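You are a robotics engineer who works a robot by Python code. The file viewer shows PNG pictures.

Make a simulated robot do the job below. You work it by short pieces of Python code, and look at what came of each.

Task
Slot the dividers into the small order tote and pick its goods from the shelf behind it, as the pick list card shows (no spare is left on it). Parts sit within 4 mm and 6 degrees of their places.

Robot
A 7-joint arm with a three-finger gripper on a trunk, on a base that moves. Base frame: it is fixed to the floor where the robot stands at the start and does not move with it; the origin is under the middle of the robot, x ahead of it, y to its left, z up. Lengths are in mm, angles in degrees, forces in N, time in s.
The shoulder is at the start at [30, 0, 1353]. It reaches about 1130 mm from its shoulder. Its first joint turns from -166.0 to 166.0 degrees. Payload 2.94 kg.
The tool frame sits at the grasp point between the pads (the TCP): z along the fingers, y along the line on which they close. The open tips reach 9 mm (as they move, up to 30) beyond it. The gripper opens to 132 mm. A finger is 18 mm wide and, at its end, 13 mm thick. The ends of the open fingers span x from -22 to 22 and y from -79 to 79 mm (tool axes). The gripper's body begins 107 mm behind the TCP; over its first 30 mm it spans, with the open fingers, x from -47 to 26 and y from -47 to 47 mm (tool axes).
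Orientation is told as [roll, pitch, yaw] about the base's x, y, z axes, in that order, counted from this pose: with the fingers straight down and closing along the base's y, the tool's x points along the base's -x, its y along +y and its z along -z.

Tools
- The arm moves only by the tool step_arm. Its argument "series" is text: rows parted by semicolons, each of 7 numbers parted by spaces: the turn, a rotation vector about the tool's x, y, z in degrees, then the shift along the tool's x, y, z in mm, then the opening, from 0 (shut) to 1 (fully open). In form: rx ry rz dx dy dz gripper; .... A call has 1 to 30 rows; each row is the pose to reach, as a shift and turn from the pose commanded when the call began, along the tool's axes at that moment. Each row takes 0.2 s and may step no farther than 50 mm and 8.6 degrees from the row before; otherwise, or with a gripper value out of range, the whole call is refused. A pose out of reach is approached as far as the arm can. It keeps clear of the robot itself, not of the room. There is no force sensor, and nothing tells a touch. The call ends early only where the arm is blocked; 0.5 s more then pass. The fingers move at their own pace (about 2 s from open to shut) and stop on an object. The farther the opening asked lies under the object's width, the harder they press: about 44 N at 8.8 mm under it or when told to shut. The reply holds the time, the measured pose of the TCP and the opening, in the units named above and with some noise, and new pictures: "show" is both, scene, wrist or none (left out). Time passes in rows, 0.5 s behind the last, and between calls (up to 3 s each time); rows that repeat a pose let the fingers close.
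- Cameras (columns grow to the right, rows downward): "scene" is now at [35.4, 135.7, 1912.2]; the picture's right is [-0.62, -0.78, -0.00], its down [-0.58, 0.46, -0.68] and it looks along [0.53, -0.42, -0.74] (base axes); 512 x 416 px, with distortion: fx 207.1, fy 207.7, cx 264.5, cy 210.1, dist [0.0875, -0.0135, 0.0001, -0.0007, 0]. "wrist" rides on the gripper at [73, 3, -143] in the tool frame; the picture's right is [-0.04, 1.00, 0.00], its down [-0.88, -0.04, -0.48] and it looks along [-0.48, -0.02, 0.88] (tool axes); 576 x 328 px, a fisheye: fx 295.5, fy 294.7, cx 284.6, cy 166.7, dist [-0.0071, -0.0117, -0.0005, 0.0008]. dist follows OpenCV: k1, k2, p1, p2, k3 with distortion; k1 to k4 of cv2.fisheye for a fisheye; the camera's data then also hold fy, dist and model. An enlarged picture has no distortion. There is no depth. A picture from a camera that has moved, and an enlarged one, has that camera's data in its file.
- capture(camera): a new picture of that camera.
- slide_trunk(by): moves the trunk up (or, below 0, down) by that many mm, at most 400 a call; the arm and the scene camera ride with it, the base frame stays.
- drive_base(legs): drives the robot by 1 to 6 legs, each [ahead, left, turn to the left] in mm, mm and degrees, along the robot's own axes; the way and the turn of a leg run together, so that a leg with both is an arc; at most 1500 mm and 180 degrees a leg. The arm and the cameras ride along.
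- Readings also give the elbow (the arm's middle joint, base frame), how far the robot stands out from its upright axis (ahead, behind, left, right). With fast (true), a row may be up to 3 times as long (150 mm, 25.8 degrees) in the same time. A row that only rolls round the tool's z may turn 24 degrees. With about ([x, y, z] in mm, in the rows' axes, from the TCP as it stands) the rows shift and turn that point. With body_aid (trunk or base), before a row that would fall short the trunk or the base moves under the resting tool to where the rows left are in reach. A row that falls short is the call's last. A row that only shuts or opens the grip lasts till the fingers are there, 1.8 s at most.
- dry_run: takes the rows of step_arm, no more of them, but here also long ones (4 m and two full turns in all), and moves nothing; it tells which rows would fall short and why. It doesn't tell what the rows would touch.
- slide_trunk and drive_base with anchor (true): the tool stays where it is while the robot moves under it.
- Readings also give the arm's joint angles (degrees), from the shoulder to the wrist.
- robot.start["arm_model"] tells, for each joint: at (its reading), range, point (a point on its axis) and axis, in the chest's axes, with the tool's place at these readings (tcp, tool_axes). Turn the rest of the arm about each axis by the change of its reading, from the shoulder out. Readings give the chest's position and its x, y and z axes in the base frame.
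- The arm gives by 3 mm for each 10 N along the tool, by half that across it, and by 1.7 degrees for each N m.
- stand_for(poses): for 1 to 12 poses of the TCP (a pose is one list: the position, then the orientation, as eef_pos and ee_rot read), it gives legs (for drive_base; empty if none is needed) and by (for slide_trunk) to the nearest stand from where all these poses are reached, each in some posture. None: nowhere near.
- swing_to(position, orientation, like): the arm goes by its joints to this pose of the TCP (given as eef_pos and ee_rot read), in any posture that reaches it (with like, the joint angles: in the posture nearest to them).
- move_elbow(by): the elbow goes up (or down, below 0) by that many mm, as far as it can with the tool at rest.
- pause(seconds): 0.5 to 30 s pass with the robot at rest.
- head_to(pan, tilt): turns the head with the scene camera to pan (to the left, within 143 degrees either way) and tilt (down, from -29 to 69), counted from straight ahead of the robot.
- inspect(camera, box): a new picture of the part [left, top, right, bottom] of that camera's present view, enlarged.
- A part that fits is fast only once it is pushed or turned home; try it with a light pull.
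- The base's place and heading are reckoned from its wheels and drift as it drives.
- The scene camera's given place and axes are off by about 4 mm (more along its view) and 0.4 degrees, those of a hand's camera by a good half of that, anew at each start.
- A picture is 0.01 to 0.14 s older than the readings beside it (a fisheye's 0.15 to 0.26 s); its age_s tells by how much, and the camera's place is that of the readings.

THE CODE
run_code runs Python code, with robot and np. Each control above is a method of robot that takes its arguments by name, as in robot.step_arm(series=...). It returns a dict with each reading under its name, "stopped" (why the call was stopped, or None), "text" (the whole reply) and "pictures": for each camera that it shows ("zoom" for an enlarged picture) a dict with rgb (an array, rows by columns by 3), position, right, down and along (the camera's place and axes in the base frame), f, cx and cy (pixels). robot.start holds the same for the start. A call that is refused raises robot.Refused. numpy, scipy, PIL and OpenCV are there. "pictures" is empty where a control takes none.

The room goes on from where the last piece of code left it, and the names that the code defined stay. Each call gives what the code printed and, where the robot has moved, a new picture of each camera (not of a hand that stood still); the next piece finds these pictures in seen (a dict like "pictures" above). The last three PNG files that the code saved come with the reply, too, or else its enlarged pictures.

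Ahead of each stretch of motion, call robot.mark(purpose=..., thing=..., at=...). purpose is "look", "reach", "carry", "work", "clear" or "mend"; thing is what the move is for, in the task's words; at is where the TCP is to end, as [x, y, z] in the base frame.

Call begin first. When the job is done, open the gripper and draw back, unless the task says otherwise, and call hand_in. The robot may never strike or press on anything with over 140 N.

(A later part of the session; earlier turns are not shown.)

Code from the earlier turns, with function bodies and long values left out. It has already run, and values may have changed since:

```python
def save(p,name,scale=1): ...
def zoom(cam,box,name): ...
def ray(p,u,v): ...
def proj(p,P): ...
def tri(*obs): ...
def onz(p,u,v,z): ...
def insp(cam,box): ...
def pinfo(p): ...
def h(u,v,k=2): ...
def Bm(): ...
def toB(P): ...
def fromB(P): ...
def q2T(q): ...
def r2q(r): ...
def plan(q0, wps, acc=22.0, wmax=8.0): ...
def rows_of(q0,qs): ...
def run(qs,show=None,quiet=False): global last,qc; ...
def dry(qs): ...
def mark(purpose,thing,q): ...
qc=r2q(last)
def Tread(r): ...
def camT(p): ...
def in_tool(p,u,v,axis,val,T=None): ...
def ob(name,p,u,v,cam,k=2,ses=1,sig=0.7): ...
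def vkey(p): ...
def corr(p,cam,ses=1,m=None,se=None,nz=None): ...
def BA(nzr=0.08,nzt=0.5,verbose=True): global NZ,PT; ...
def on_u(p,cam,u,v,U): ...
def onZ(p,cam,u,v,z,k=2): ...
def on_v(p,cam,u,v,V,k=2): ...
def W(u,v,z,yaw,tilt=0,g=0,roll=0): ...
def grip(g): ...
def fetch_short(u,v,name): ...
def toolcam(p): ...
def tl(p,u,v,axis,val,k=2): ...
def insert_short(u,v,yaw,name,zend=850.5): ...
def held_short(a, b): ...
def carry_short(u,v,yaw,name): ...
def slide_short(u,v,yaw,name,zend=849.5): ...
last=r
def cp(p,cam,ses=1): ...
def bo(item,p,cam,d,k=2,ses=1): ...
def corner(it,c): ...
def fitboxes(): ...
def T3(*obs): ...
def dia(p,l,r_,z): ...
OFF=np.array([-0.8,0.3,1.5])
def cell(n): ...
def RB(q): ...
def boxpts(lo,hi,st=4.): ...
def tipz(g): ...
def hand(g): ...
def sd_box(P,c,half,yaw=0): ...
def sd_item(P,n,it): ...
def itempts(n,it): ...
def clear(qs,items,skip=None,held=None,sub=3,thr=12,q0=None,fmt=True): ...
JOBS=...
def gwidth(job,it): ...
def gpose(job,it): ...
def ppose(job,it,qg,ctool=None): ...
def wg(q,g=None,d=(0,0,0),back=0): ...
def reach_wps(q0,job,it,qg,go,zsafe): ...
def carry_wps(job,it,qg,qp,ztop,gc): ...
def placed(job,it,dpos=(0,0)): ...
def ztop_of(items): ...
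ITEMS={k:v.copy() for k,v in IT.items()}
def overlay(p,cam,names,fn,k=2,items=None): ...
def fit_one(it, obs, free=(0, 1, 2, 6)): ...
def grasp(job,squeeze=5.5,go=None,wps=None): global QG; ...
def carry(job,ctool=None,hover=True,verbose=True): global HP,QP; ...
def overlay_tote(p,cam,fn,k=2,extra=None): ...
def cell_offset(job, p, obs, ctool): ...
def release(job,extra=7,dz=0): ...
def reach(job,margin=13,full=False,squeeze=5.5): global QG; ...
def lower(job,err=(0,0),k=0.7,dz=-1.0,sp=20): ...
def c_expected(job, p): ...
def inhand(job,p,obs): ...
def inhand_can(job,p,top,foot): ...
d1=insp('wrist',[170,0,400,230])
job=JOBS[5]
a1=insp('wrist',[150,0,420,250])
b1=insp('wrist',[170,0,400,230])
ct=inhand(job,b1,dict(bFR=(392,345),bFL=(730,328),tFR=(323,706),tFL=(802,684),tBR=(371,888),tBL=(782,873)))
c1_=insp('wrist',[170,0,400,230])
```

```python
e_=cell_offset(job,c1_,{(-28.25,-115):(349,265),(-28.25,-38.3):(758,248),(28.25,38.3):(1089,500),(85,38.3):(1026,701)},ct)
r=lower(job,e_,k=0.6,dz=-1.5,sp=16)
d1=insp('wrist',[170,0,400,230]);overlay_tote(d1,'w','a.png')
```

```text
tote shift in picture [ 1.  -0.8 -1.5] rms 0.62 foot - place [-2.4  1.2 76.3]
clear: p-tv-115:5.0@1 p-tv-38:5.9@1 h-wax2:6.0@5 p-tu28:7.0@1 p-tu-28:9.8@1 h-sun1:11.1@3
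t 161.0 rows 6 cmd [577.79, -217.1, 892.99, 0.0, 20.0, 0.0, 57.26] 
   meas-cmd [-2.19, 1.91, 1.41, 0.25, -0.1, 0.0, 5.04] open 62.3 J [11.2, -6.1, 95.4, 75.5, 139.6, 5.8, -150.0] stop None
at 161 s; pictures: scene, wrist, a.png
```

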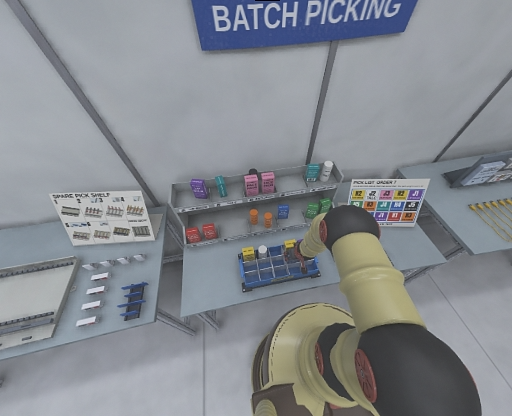

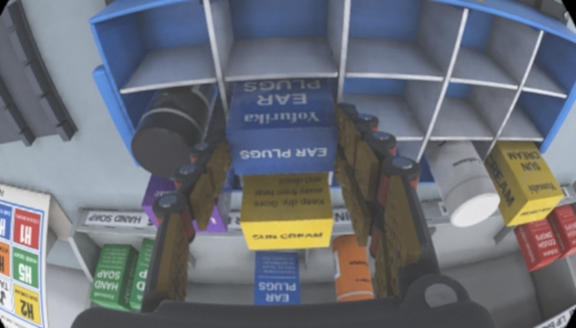

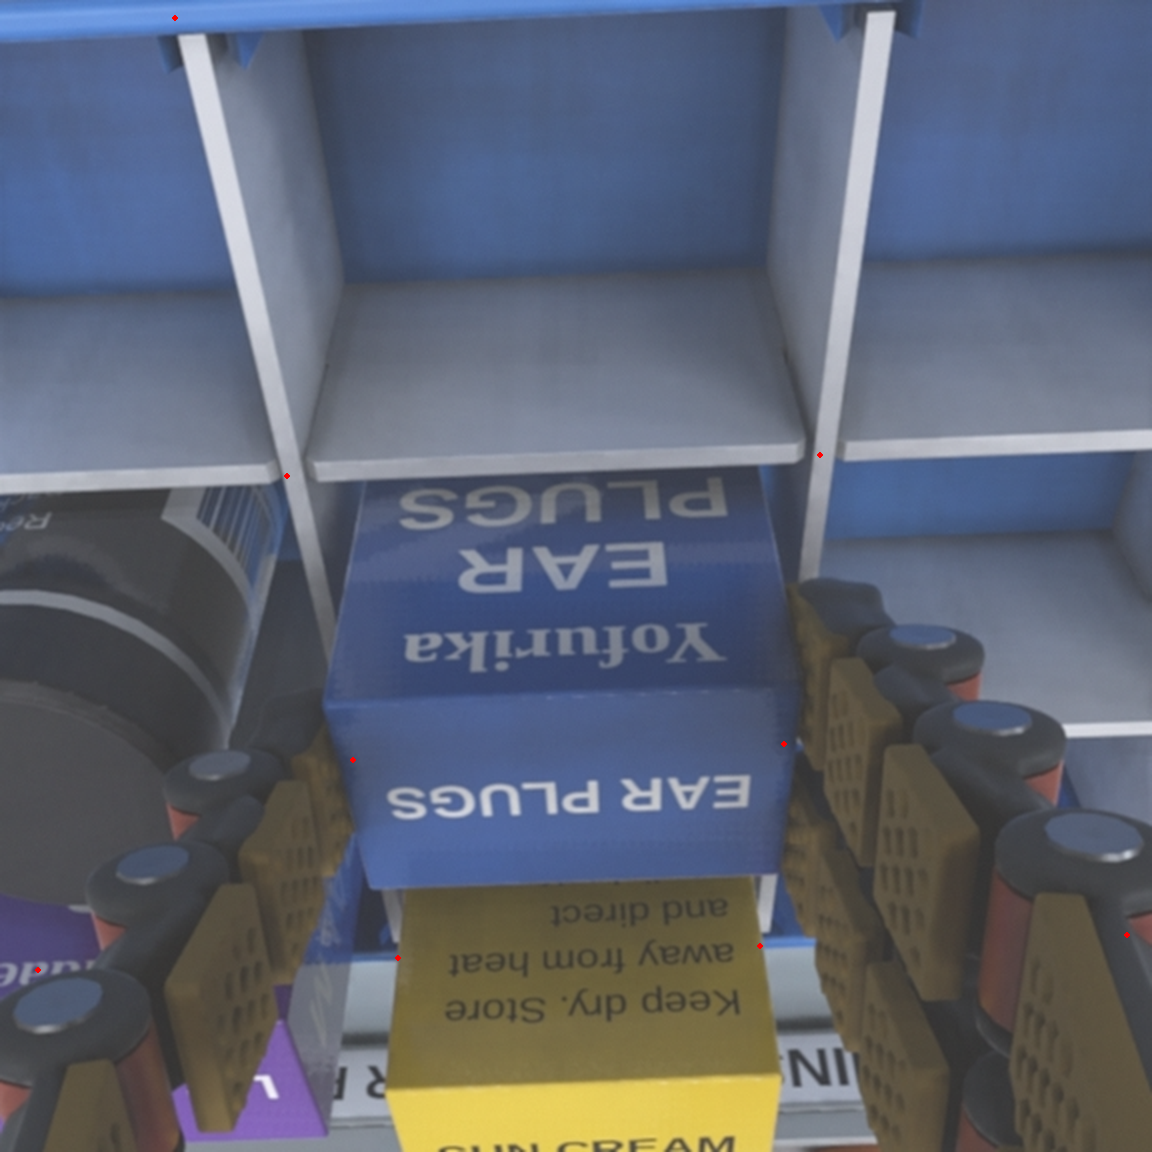

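```python
cell_offset(job,d1,{(-28.25,-115):(291,471),(-28.25,-38.3):(823,451)},ct)
JOBS[6]=('vit1','M2',0,27,23,0,(0,-1))
nj=JOBS[6];itn=ITEMS['vit1'];qgn=gpose(nj,itn);qpn=ppose(nj,itn,qgn);zt=ztop_of(ITEMS)
A=plan(wg(qc,68),reach_wps(wg(qc,68),nj,itn,qgn,58,zt+62));B=plan(A[-1],carry_wps(nj,itn,qgn,qpn,zt,40));C=plan(B[-1],[(wg(qpn,40),20)])
print(dry(list(A)+list(B)+list(C)))
release(job,6.5,0)
job=JOBS[6];r=reach(job,14)
a1=insp('wrist',[150,0,420,250]);overlay(a1,'w',list(ITEMS),'a.png')
```

```text
tote shift in picture [-0.4  0.5 -0.6] rms 0.32 foot - place [0.3 0.5 0.2]
every row is in reach
t 161.8 rows 1 cmd [577.79, -217.1, 892.99, 0.0, 20.0, 0.0, 68.8] 
   meas-cmd [-2.57, 1.39, 1.31, -0.35, -0.2, 0.0, -0.1] open 68.7 J [11.2, -6.5, 95.8, 75.1, 139.9, 5.5, -149.7] stop None
clear: h-ear2:2.6@0 h-vit1:7.0@14 h-wax2:7.4@0 h-sun1:11.6@0
t 165.1 rows 11 cmd [845.62, -56.4, 964.74, 0.0, 27.0, 0.0, 59.0] 
   meas-cmd [2.34, -1.61, 0.56, -0.05, -0.1, -0.3, 0.9] open 59.9 J [-8.6, 29.0, 52.9, 65.9, 139.8, -6.8, -131.6] stop None
at 165 s; pictures: scene, wrist, a.png
```

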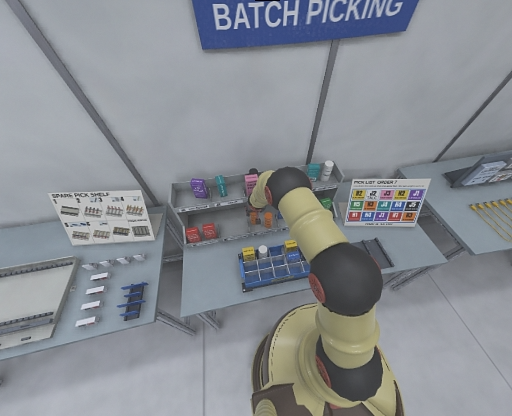

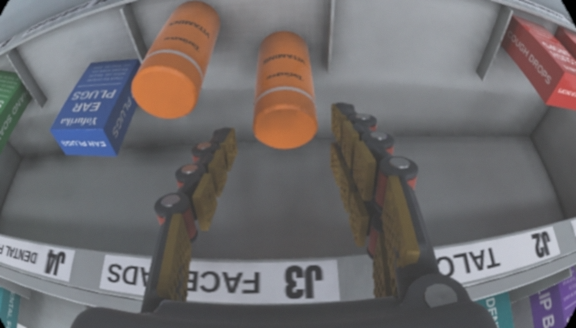

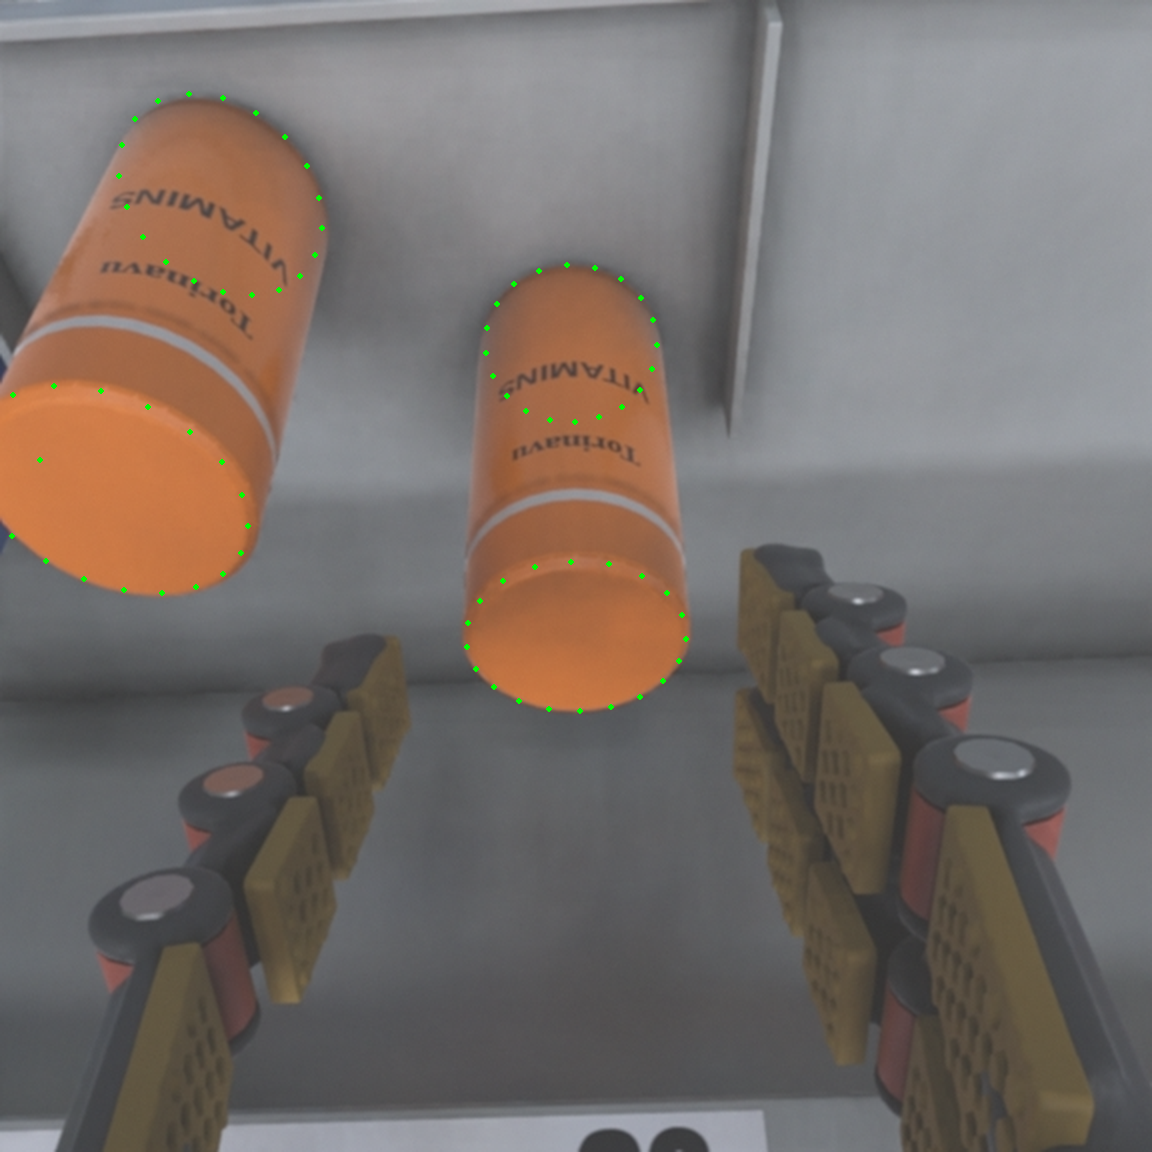

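```python
def grasp(job,squeeze=5.5,adj=(0,0,0)):
    global QG
    it=ITEMS[job[0]];w=gwidth(job,it);QG=gpose(job,it);q=wg(QG,qc[6],d=adj)
    qs=list(plan(qc,[(q,18)]));qs.append(wg(q,w-squeeze));return run(qs)
ITEMS['vit2'][:2]+=[0.5,0.8]
r=grasp(job,adj=(-1.8,1.4,0))
b1=insp('wrist',[170,0,400,230]);overlay(b1,'w',['vit1','vit2'],'a.png')
```

```text
t 167.9 rows 5 cmd [865.61, -55.0, 921.97, 0.0, 27.0, 0.0, 39.5] 
   meas-cmd [0.59, -0.0, 1.33, -0.15, -0.2, 0.0, 6.9] open 46.4 J [-8.5, 36.7, 51.0, 60.8, 138.3, -6.2, -130.1] stop None
at 168 s; pictures: scene, wrist, a.png
```

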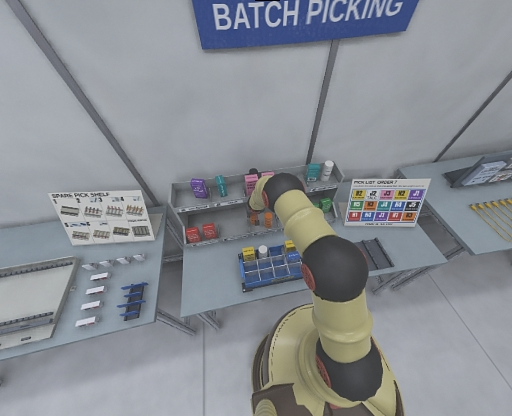

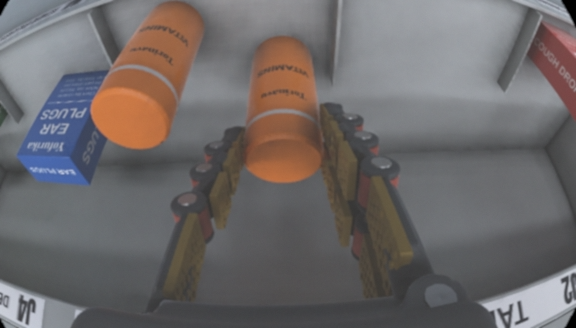

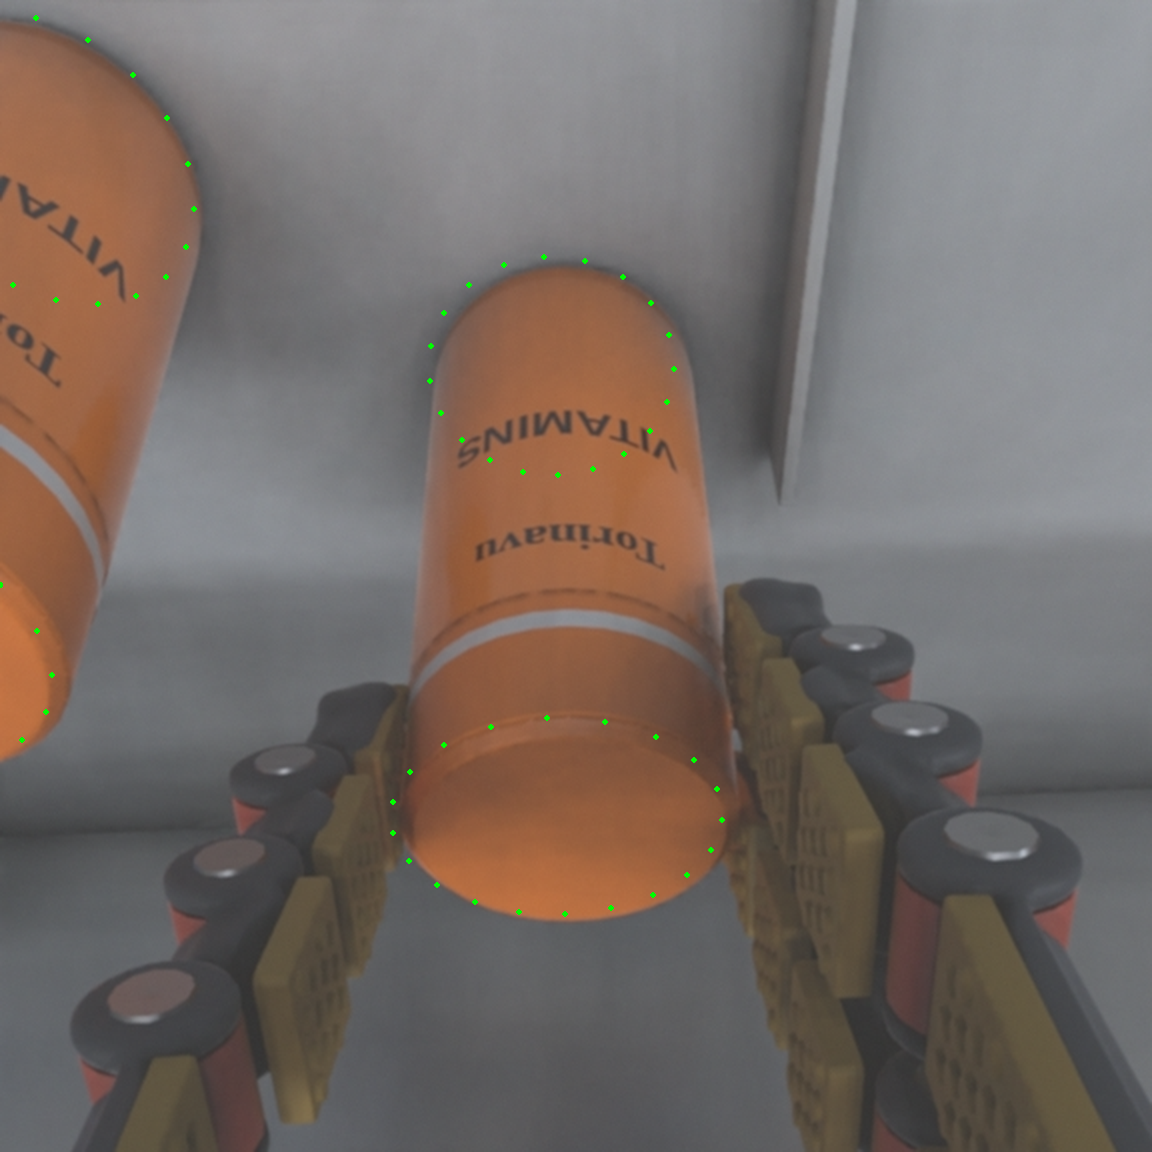

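```python
ITEMS['vit1'][3:5]=46.4;ITEMS['vit2'][3:5]=46.4
ct=inhand_can(job,b1,[(402,815),(735,808),(566,716),(568,921),(450,888),(688,884)],[(562,264),(480,292),(645,288)])
r=carry(job,ct)
c1_=insp('wrist',[170,0,400,230]);overlay_tote(c1_,'w','a.png')
```

```text
foot shift (bench axes) [ 0.5 -0.1 -0.1] lean [-0.5 -0.4] dh 0.5 rms mm 0.44
clear: p-talc1:10.0@9
every row is in reach
t 170.8 rows 12 cmd [573.92, -64.46, 965.31, 0.0, 27.0, 0.0, 39.5] 
   meas-cmd [-0.57, 2.27, 1.49, -0.15, 0.1, -0.1, 6.9] open 46.4 J [-15.3, -20.9, 94.7, 86.6, 47.8, -9.9, -33.0] stop None
at 171 s; pictures: scene, wrist, a.png
```

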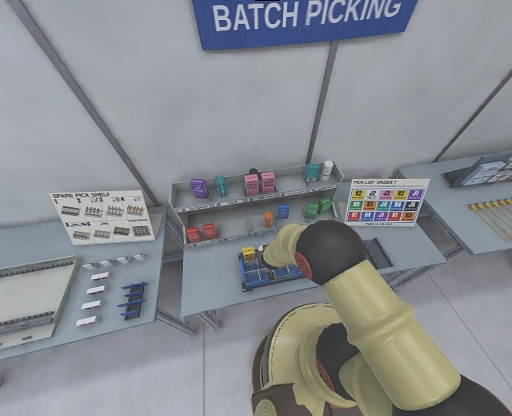

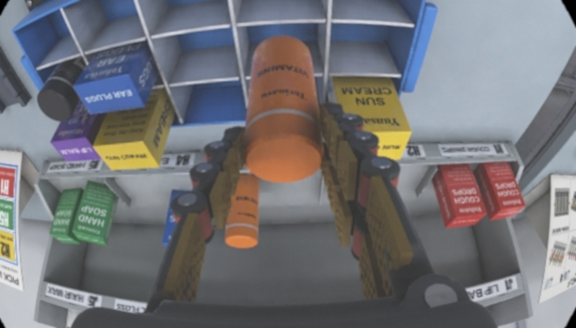

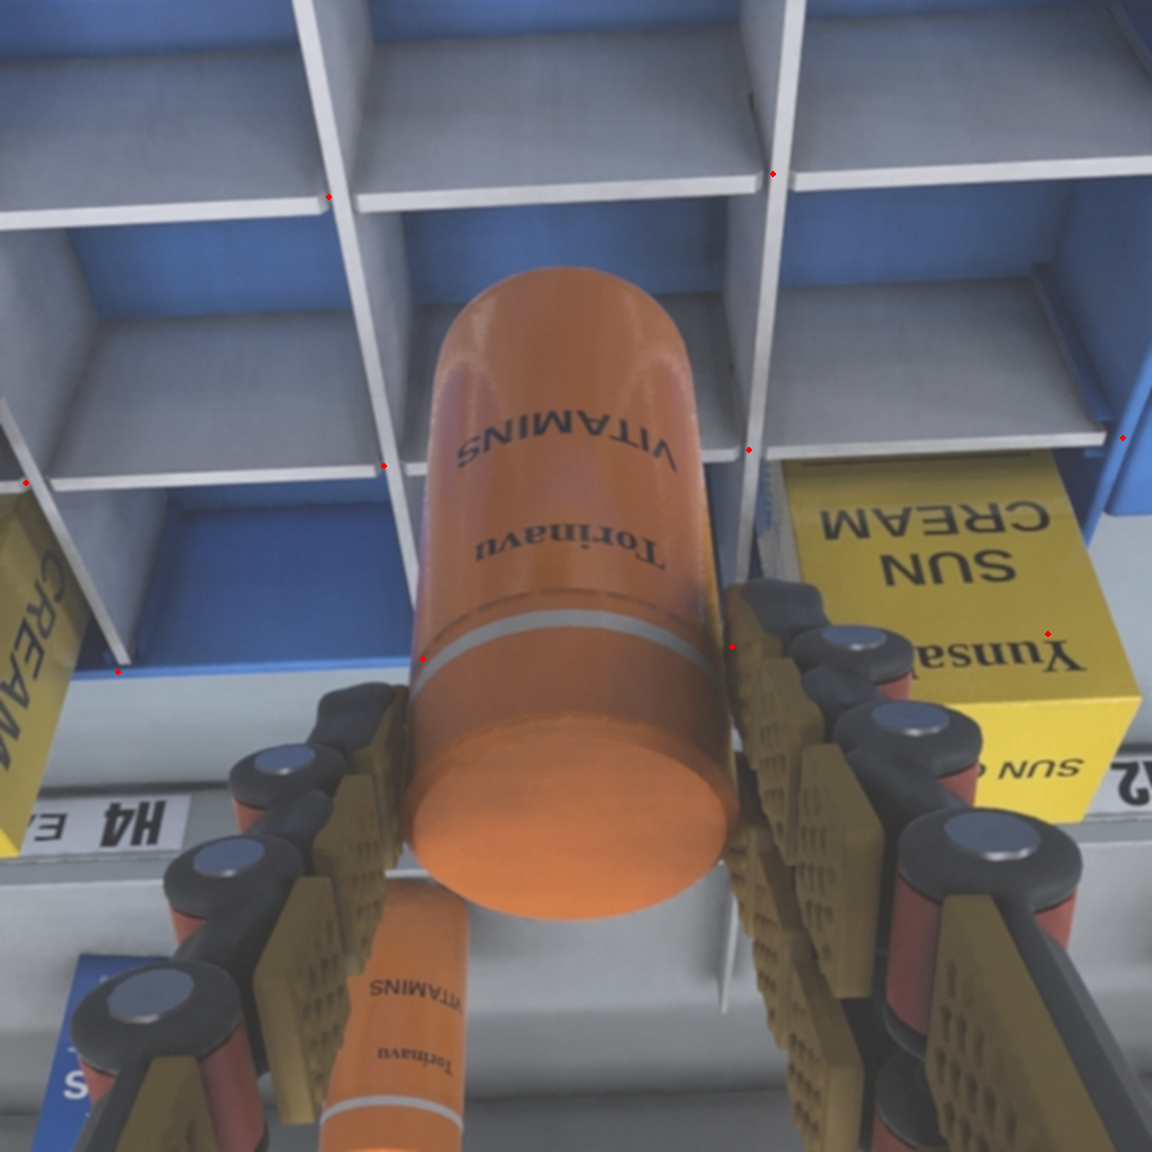

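```python
e_=cell_offset(job,c1_,{(-28.25,38.3):(342,205),(-28.25,115):(776,183),(28.25,38.3):(393,471),(28.25,115):(753,455),(28.25,-38.3):(38,486),(85,-38.3):(128,671)},ct)
r=lower(job,e_,k=0.7,dz=-1.5,sp=14)
d1=insp('wrist',[170,0,400,230]);overlay_tote(d1,'w','a.png')
```

```text
tote shift in picture [ 2.4  1.3 -1.7] rms 0.58 foot - place [-1.3  0.6 75.1]
clear: p-tu28:2.7@1 p-tu-28:4.7@1 h-tv115:8.8@5 p-talc1:9.1@0
t 172.4 rows 6 cmd [574.85, -64.87, 890.81, 0.0, 27.0, 0.0, 39.5] 
   meas-cmd [-0.89, 0.77, 1.39, -0.15, 0.1, -0.2, 6.9] open 46.4 J [-15.1, -2.0, 92.0, 80.5, 23.8, -18.3, -8.5] stop None
at 172 s; pictures: scene, wrist, a.png
```

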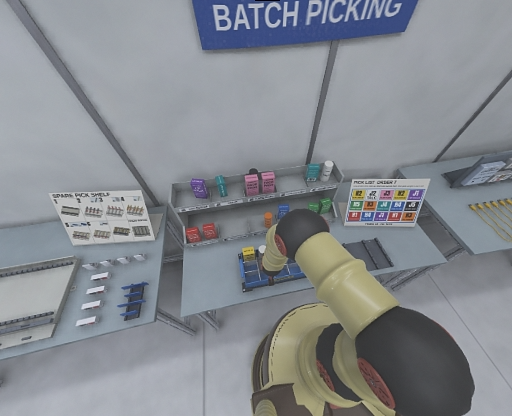

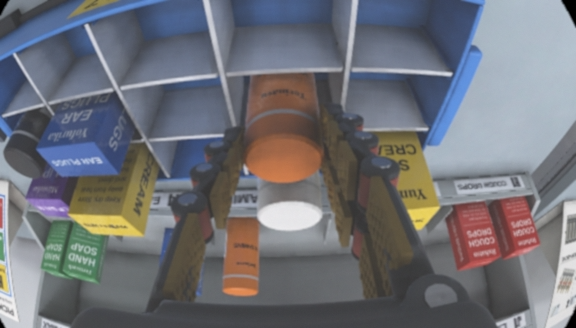

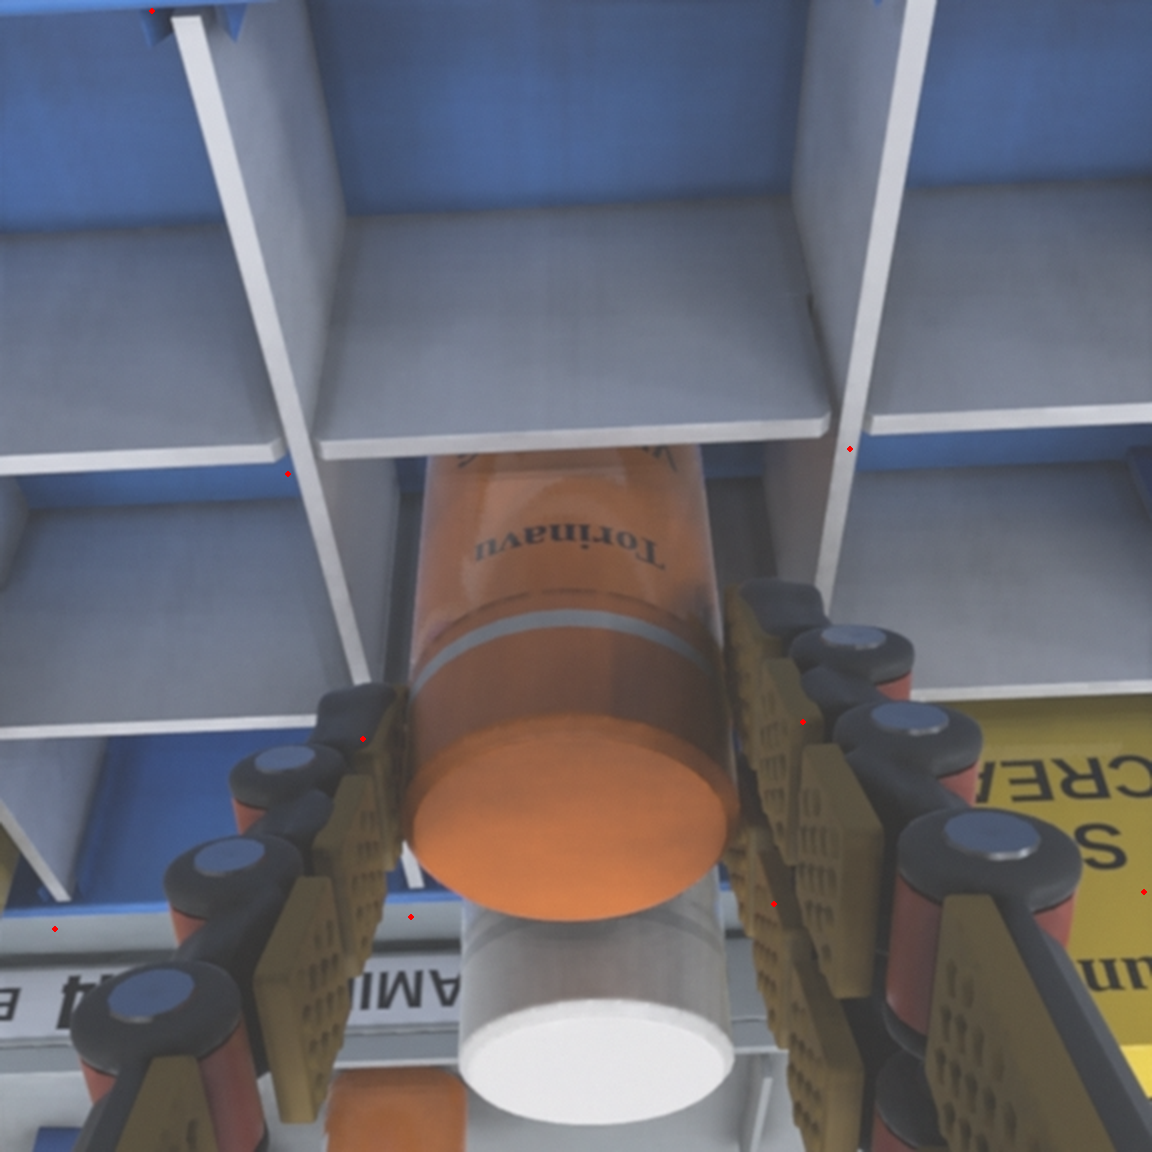

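```python
cell_offset(job,d1,{(-28.25,38.3):(299,450),(-28.25,115):(849,425),(85,-38.3):(66,907)},ct)
print('planned foot height above floor',(r2q(last)[2]-(QP[2]+OFF[2])).round(1))
release(job,10,-0.8)
job=JOBS[7];r=reach(job,12)
a1=insp('wrist',[150,0,420,250]);overlay(a1,'w',list(ITEMS),'a.png')
a3=insp('scene',[232,215,322,288]);overlay(a3,'s',[n for n,v in ITEMS.items() if v[0]<700],'b.png')
```

```text
tote shift in picture [-0.2  0.9 -4.7] rms 0.99 foot - place [ 2.7 -1.2  2. ]
planned foot height above floor -1.6
t 173.5 rows 1 cmd [574.85, -64.87, 890.01, 0.0, 27.0, 0.0, 56.4] 
   meas-cmd [-0.35, 0.3, 0.99, -0.05, 0.1, -0.2, 0.0] open 56.4 J [-15.0, -0.5, 91.7, 80.2, 22.8, -19.1, -7.6] stop None
clear: h-vit1:4.7@0 h-soap1:6.0@16 h-soap2:7.2@17
t 177.5 rows 14 cmd [825.35, -405.39, 969.45, -24.11, 25.0, 0.0, 72.88] 
   meas-cmd [0.03, -0.63, 2.05, 0.16, 0.8, -0.1, -1.28] open 71.6 J [20.2, 61.3, -10.5, 103.8, 75.4, -1.9, -71.4] stop None
at 177 s; pictures: scene, wrist, a.png, b.png
```

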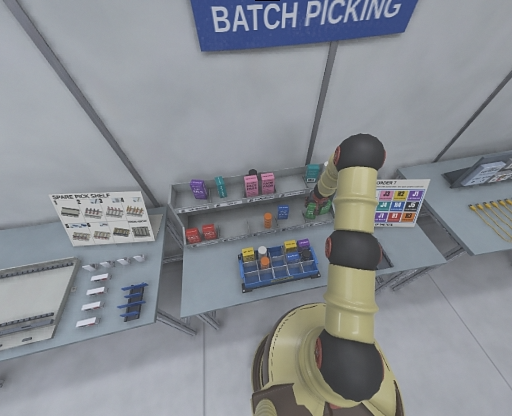

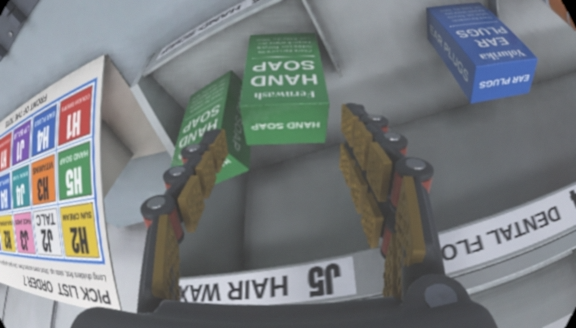

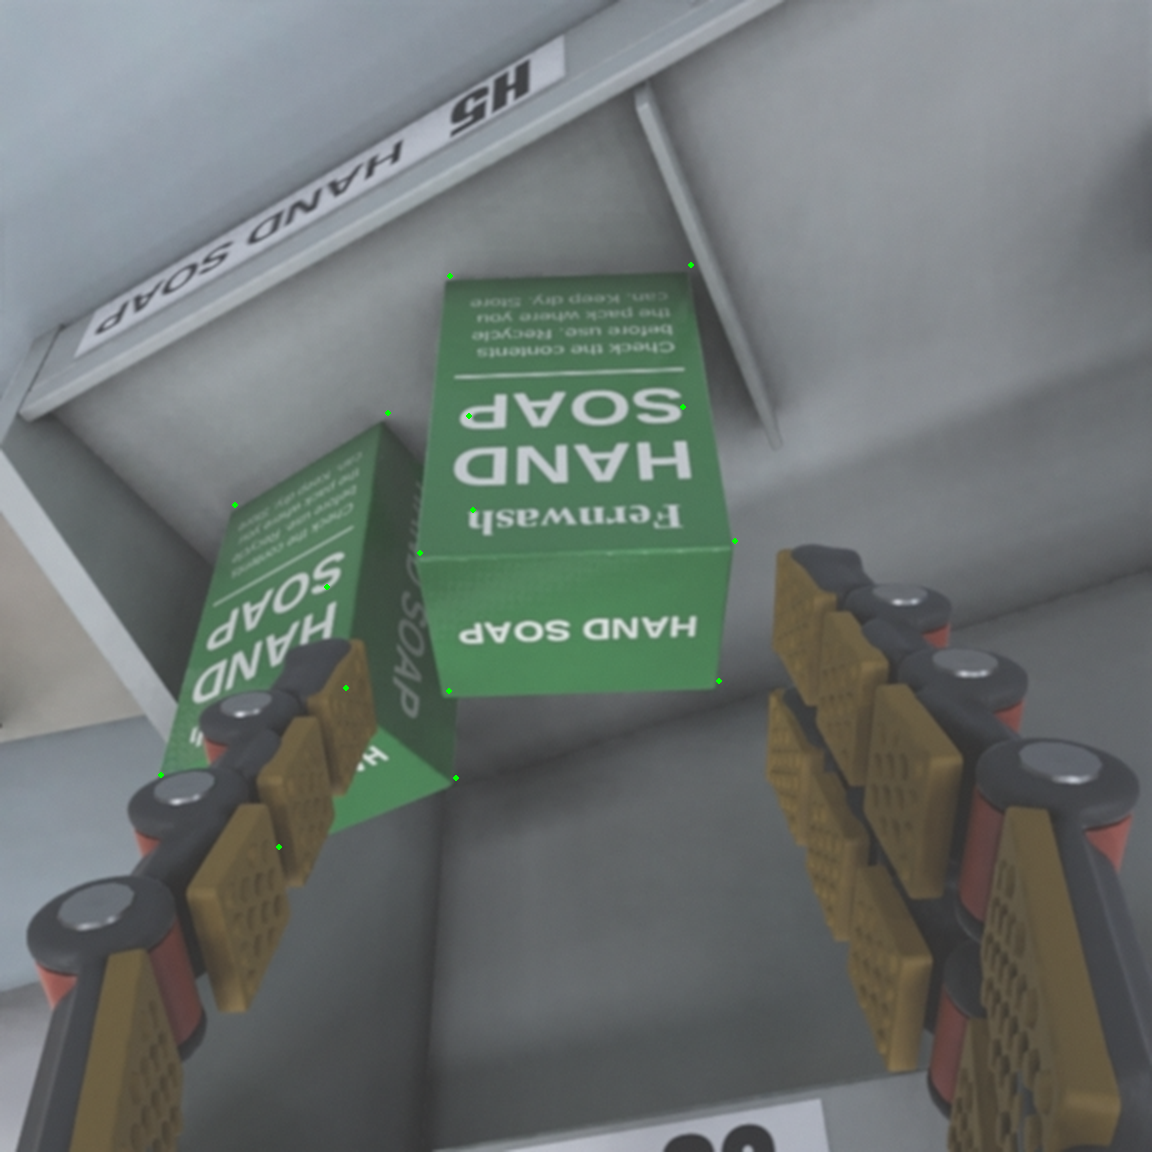

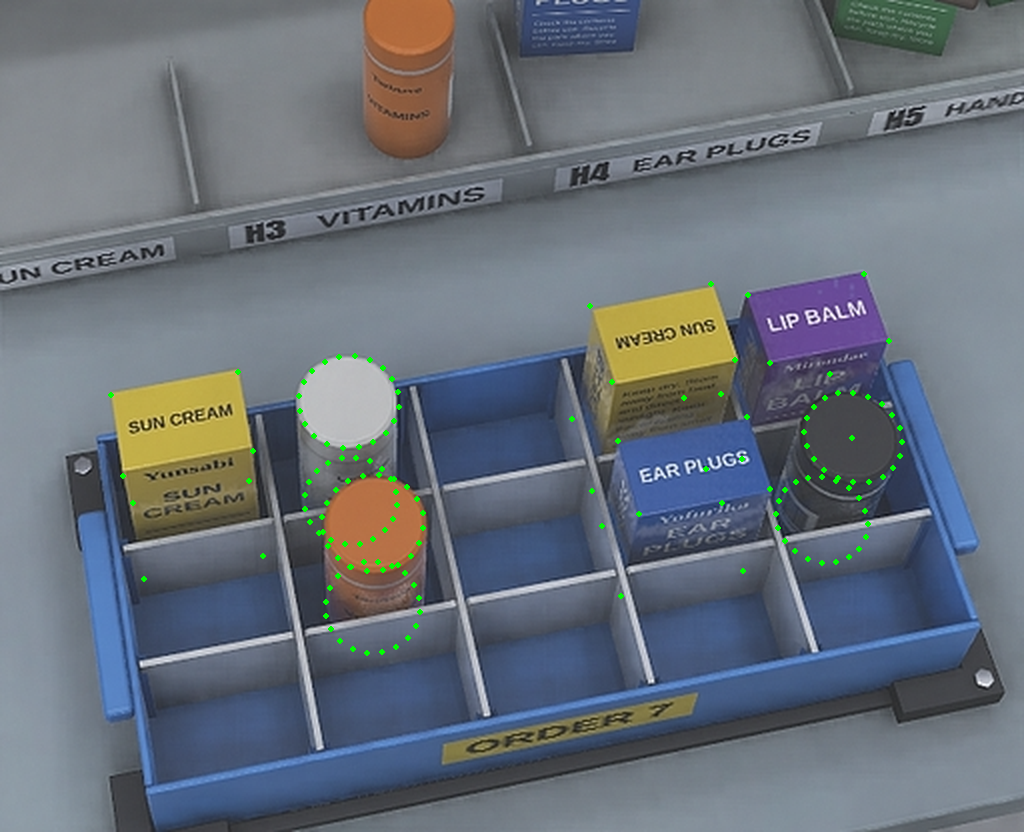

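```python
ITEMS['soap1'][:2]+=[0.7,-0.6]
r=grasp(job,adj=(-0.5,0.5,0))
b1=insp('wrist',[170,0,400,230]);overlay(b1,'w',['soap1','soap2'],'a.png')
```

```text
t 179.7 rows 5 cmd [844.07, -413.77, 925.95, -24.11, 25.0, 0.0, 55.38] 
   meas-cmd [2.29, -1.03, 0.75, 0.06, 0.7, 0.1, 5.92] open 61.3 J [20.4, 66.9, -9.1, 96.8, 68.8, -1.8, -64.8] stop None
at 180 s; pictures: scene, wrist, a.png
```

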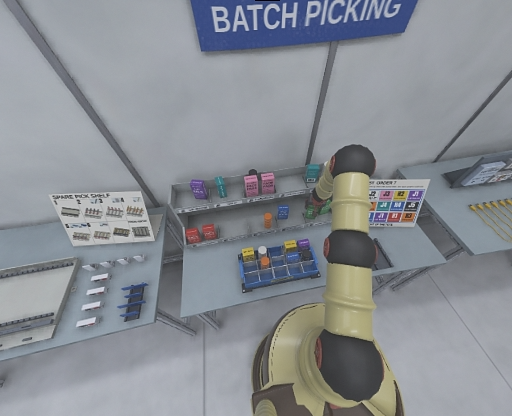

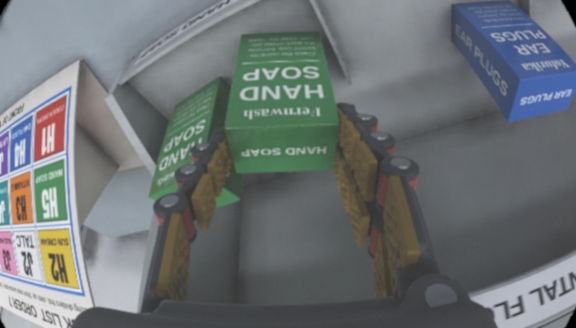

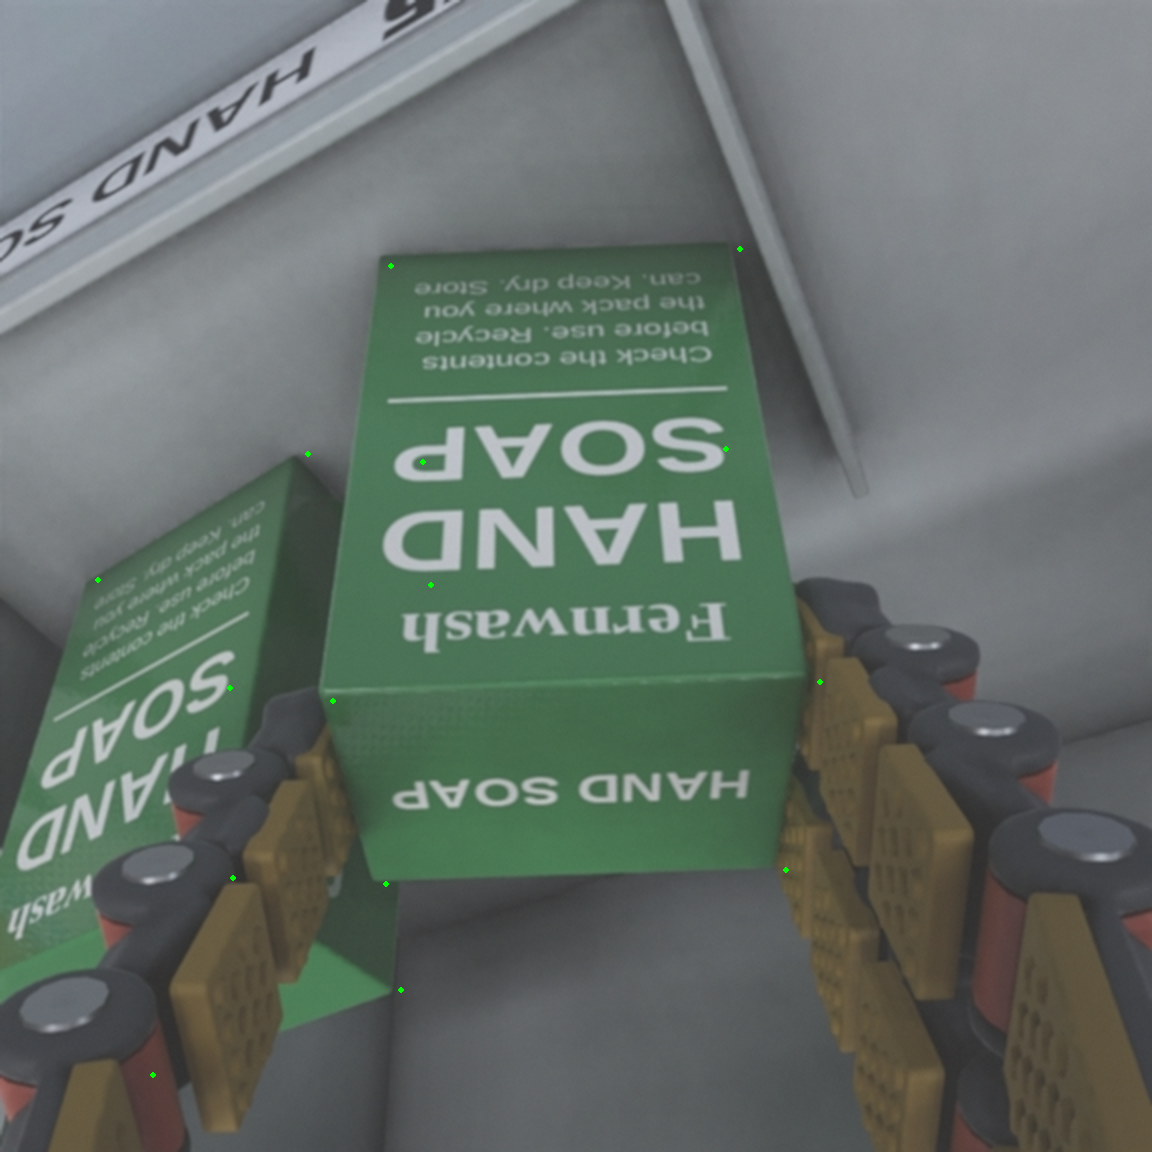

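```python
ct=inhand(job,b1,dict(bFR=(381,256),bFL=(729,242),tFR=(321,693),tFL=(808,674),tBR=(374,881),tBL=(776,866)))
r=carry(job,ct)
c1_=insp('wrist',[170,0,400,230]);overlay_tote(c1_,'w','a.png')
```

```text
foot shift (bench axes) [-5.8  1.6 -0.8] rot [-0.2  0.9 -0.3] scale 0.999 rms 0.62
clear: p-lb-370:7.4@0 h-soap2:11.0@0
every row is in reach
t 183.9 rows 18 cmd [580.1, 14.95, 969.91, 0.0, 25.0, 0.0, 55.38] 
   meas-cmd [-4.2, 1.68, -3.11, 0.05, 0.8, -0.3, 5.92] open 61.3 J [-27.0, -2.2, 74.1, 93.7, 53.2, -14.8, -27.2] stop None
at 184 s; pictures: scene, wrist, a.png
```

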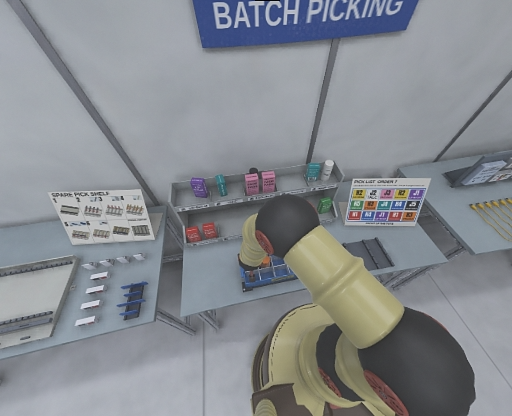

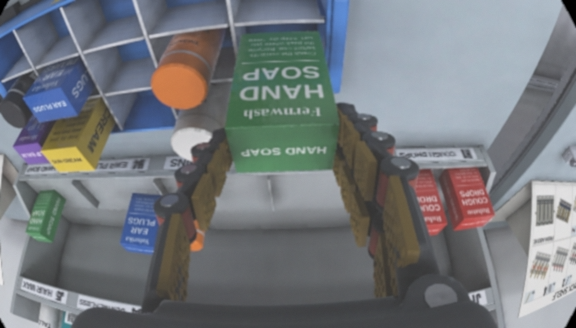

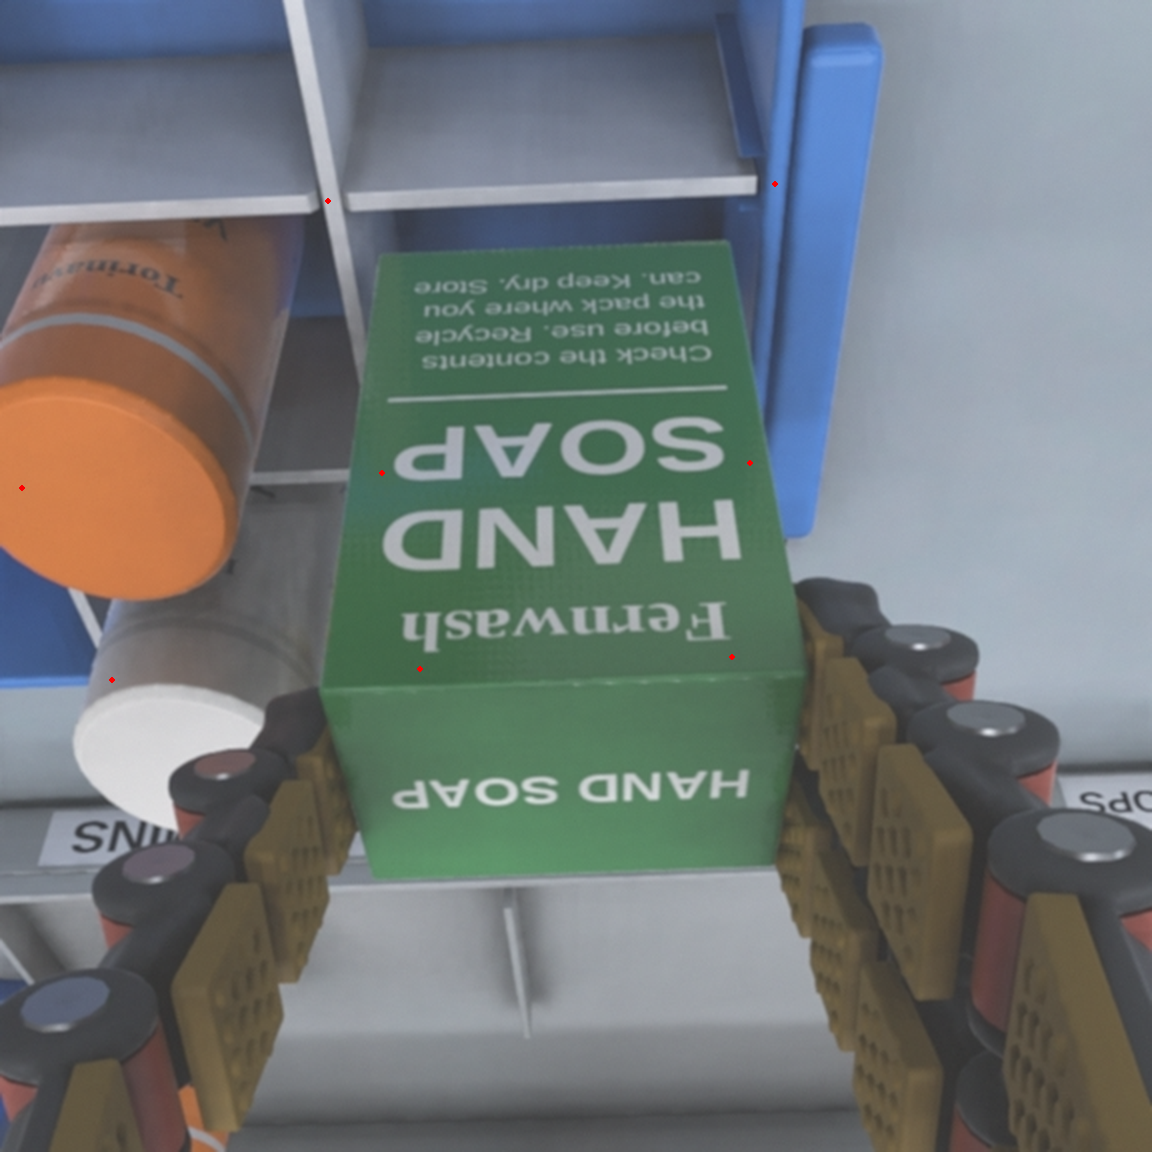

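```python
e_=cell_offset(job,c1_,{(-28.25,115):(332,203),(-28.25,192):(773,184)},ct)
qc=qc+np.array([0,0,-4.8,0,0.72,-0.3,0])
jt=(*job[:3],25.7,*job[4:]);QPn=ppose(jt,ITEMS[job[0]],QG,ct);print('nominal place',QPn,'now',qc)
q=QPn.copy();q[:2]=qc[:2]-0.8*e_[:2];q[2]-=1.2;q[6]=qc[6];print('aim',q)
m=q.copy();m[2]=qc[2]-4
B=plan(qc,[(m,9,2),(q,16)]);print('clear:',clear(B,ITEMS,job[0],(HP,61),sub=1));t=dry(B);assert t.startswith('every row'),t
r=run(B)
d1=insp('wrist',[170,0,400,230]);overlay_tote(d1,'w','a.png')
```

```text
tote shift in picture [ 0.6  0.1 -0.9] rms 0.79 foot - place [-2.2 -0.7 68.6]
nominal place [578.7  15.  896.9   0.   25.7   0.    0. ] now [580.1  15.  965.1   0.   25.7  -0.3  55.4]
aim [581.8  15.5 895.7   0.   25.7   0.   55.4]
clear: p-tu28:3.3@0 h-sun2:4.8@2 p-tv192:5.1@0 h-vit1:6.7@4 p-tv115:8.1@0 p-tu-28:8.8@4
t 185.5 rows 5 cmd [581.84, 15.55, 895.68, 0.0, 25.7, 0.0, 55.38] 
   meas-cmd [-4.74, 0.47, 1.12, 0.05, 0.1, -0.3, 5.92] open 61.3 J [-27.2, 3.3, 84.6, 80.6, 46.1, -16.7, -19.6] stop None
at 185 s; pictures: scene, wrist, a.png
```

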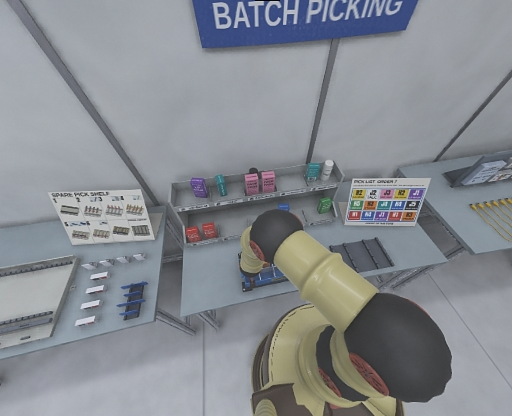

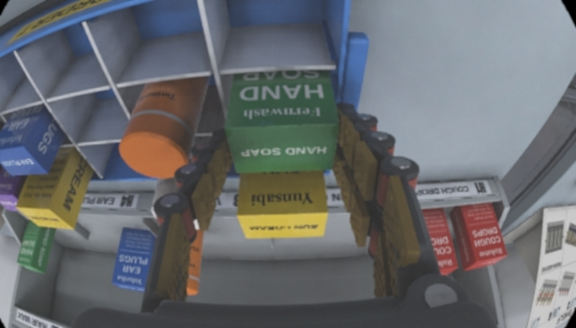

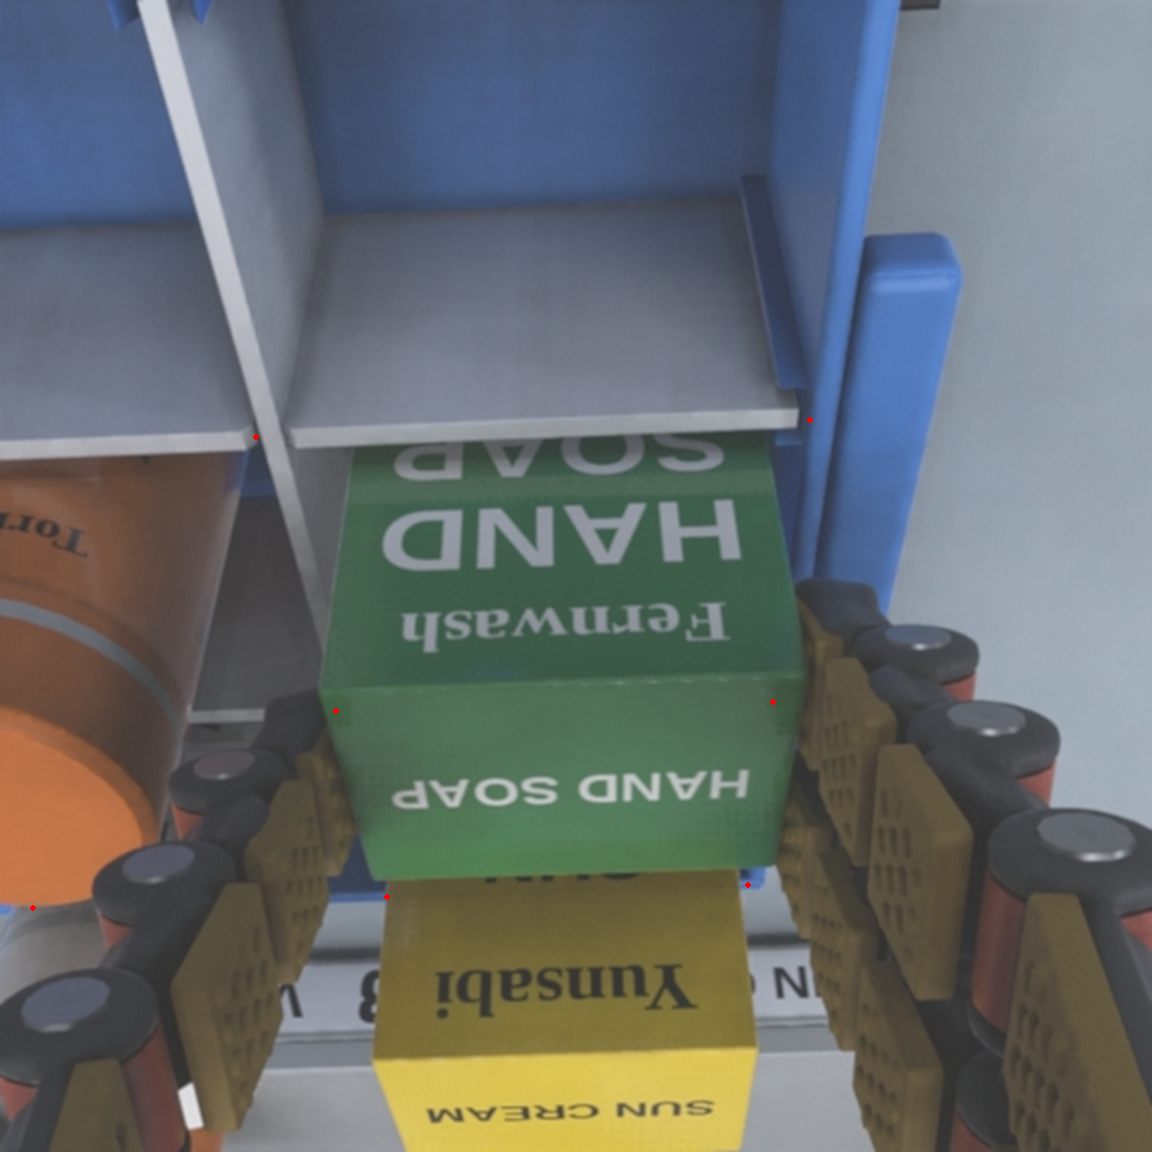

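```python
cell_offset(job,d1,{(-28.25,115):(270,440),(-28.25,192):(818,418)},ct)
qc=qc+np.array([-3.2,0,0,0,0.05,-0.15,0])
nj=JOBS[8];itn=ITEMS['floss1'];qgn=gpose(nj,itn);qpn=ppose(nj,itn,qgn);zt=ztop_of(ITEMS)
A=plan(wg(qc,68),reach_wps(wg(qc,68),nj,itn,qgn,52,zt+62));B=plan(A[-1],carry_wps(nj,itn,qgn,qpn,zt,32));C=plan(B[-1],[(wg(qpn,32),20)])
print(dry(list(A)+list(B)+list(C)))
release(job,7,0)
job=JOBS[8];r=reach(job,16)
a1=insp('wrist',[150,0,420,250]);overlay(a1,'w',list(ITEMS),'a.png')
```

```text
tote shift in picture [ 0.8  1.5 -0.9] rms 1.04 foot - place [-1.3  0.6  0.2]
would fall short: row 7, 8, 9, 10, 11, 12, 13, 14, 15, 16, 17, 18, 19, 20, 21, 22, 23, 24, 25, 26, 27, 28, 29, 30 (row 7: joint 5 at its end (1 is at the shoulder); short by 25.0 mm and 1.0 degrees; another posture of the arm reaches the last pose; with body_aid the robot looks for a place from which the rows are in reach)
t 186.2 rows 1 cmd [578.64, 15.55, 895.68, 0.0, 25.75, -0.15, 68.3] 
   meas-cmd [-1.24, 1.28, -1.18, 0.65, -0.05, -0.15, 0.2] open 68.5 J [-26.9, 3.2, 84.8, 80.3, 45.4, -16.4, -19.6] stop None
clear: h-soap1:2.3@0 h-floss1:8.0@16 h-sun2:9.7@0 h-vit1:9.7@0
Traceback (most recent call last):
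  File "code79", line 8, in <module>
    job=JOBS[8];r=reach(job,16)
                  ~~~~~^^^^^^^^
  File "code50", line 12, in reach
    print('clear:',clear(chk,ITEMS,sub=2));t=dry(chk);assert t.startswith('every row'),t
                                                             ~~~~~~~~~~~~^^^^^^^^^^^^^
AssertionError: would fall short: row 9, 10, 11, 12, 13, 14, 15, 16, 17, 18 (row 9: joint 5 at its end (1 is at the shoulder); short by 44.0 mm and 2.0 degrees; another posture of the arm reaches the last pose; with body_aid the robot looks for a place from which the rows are in reach)
at 186 s; pictures: scene, wrist
```

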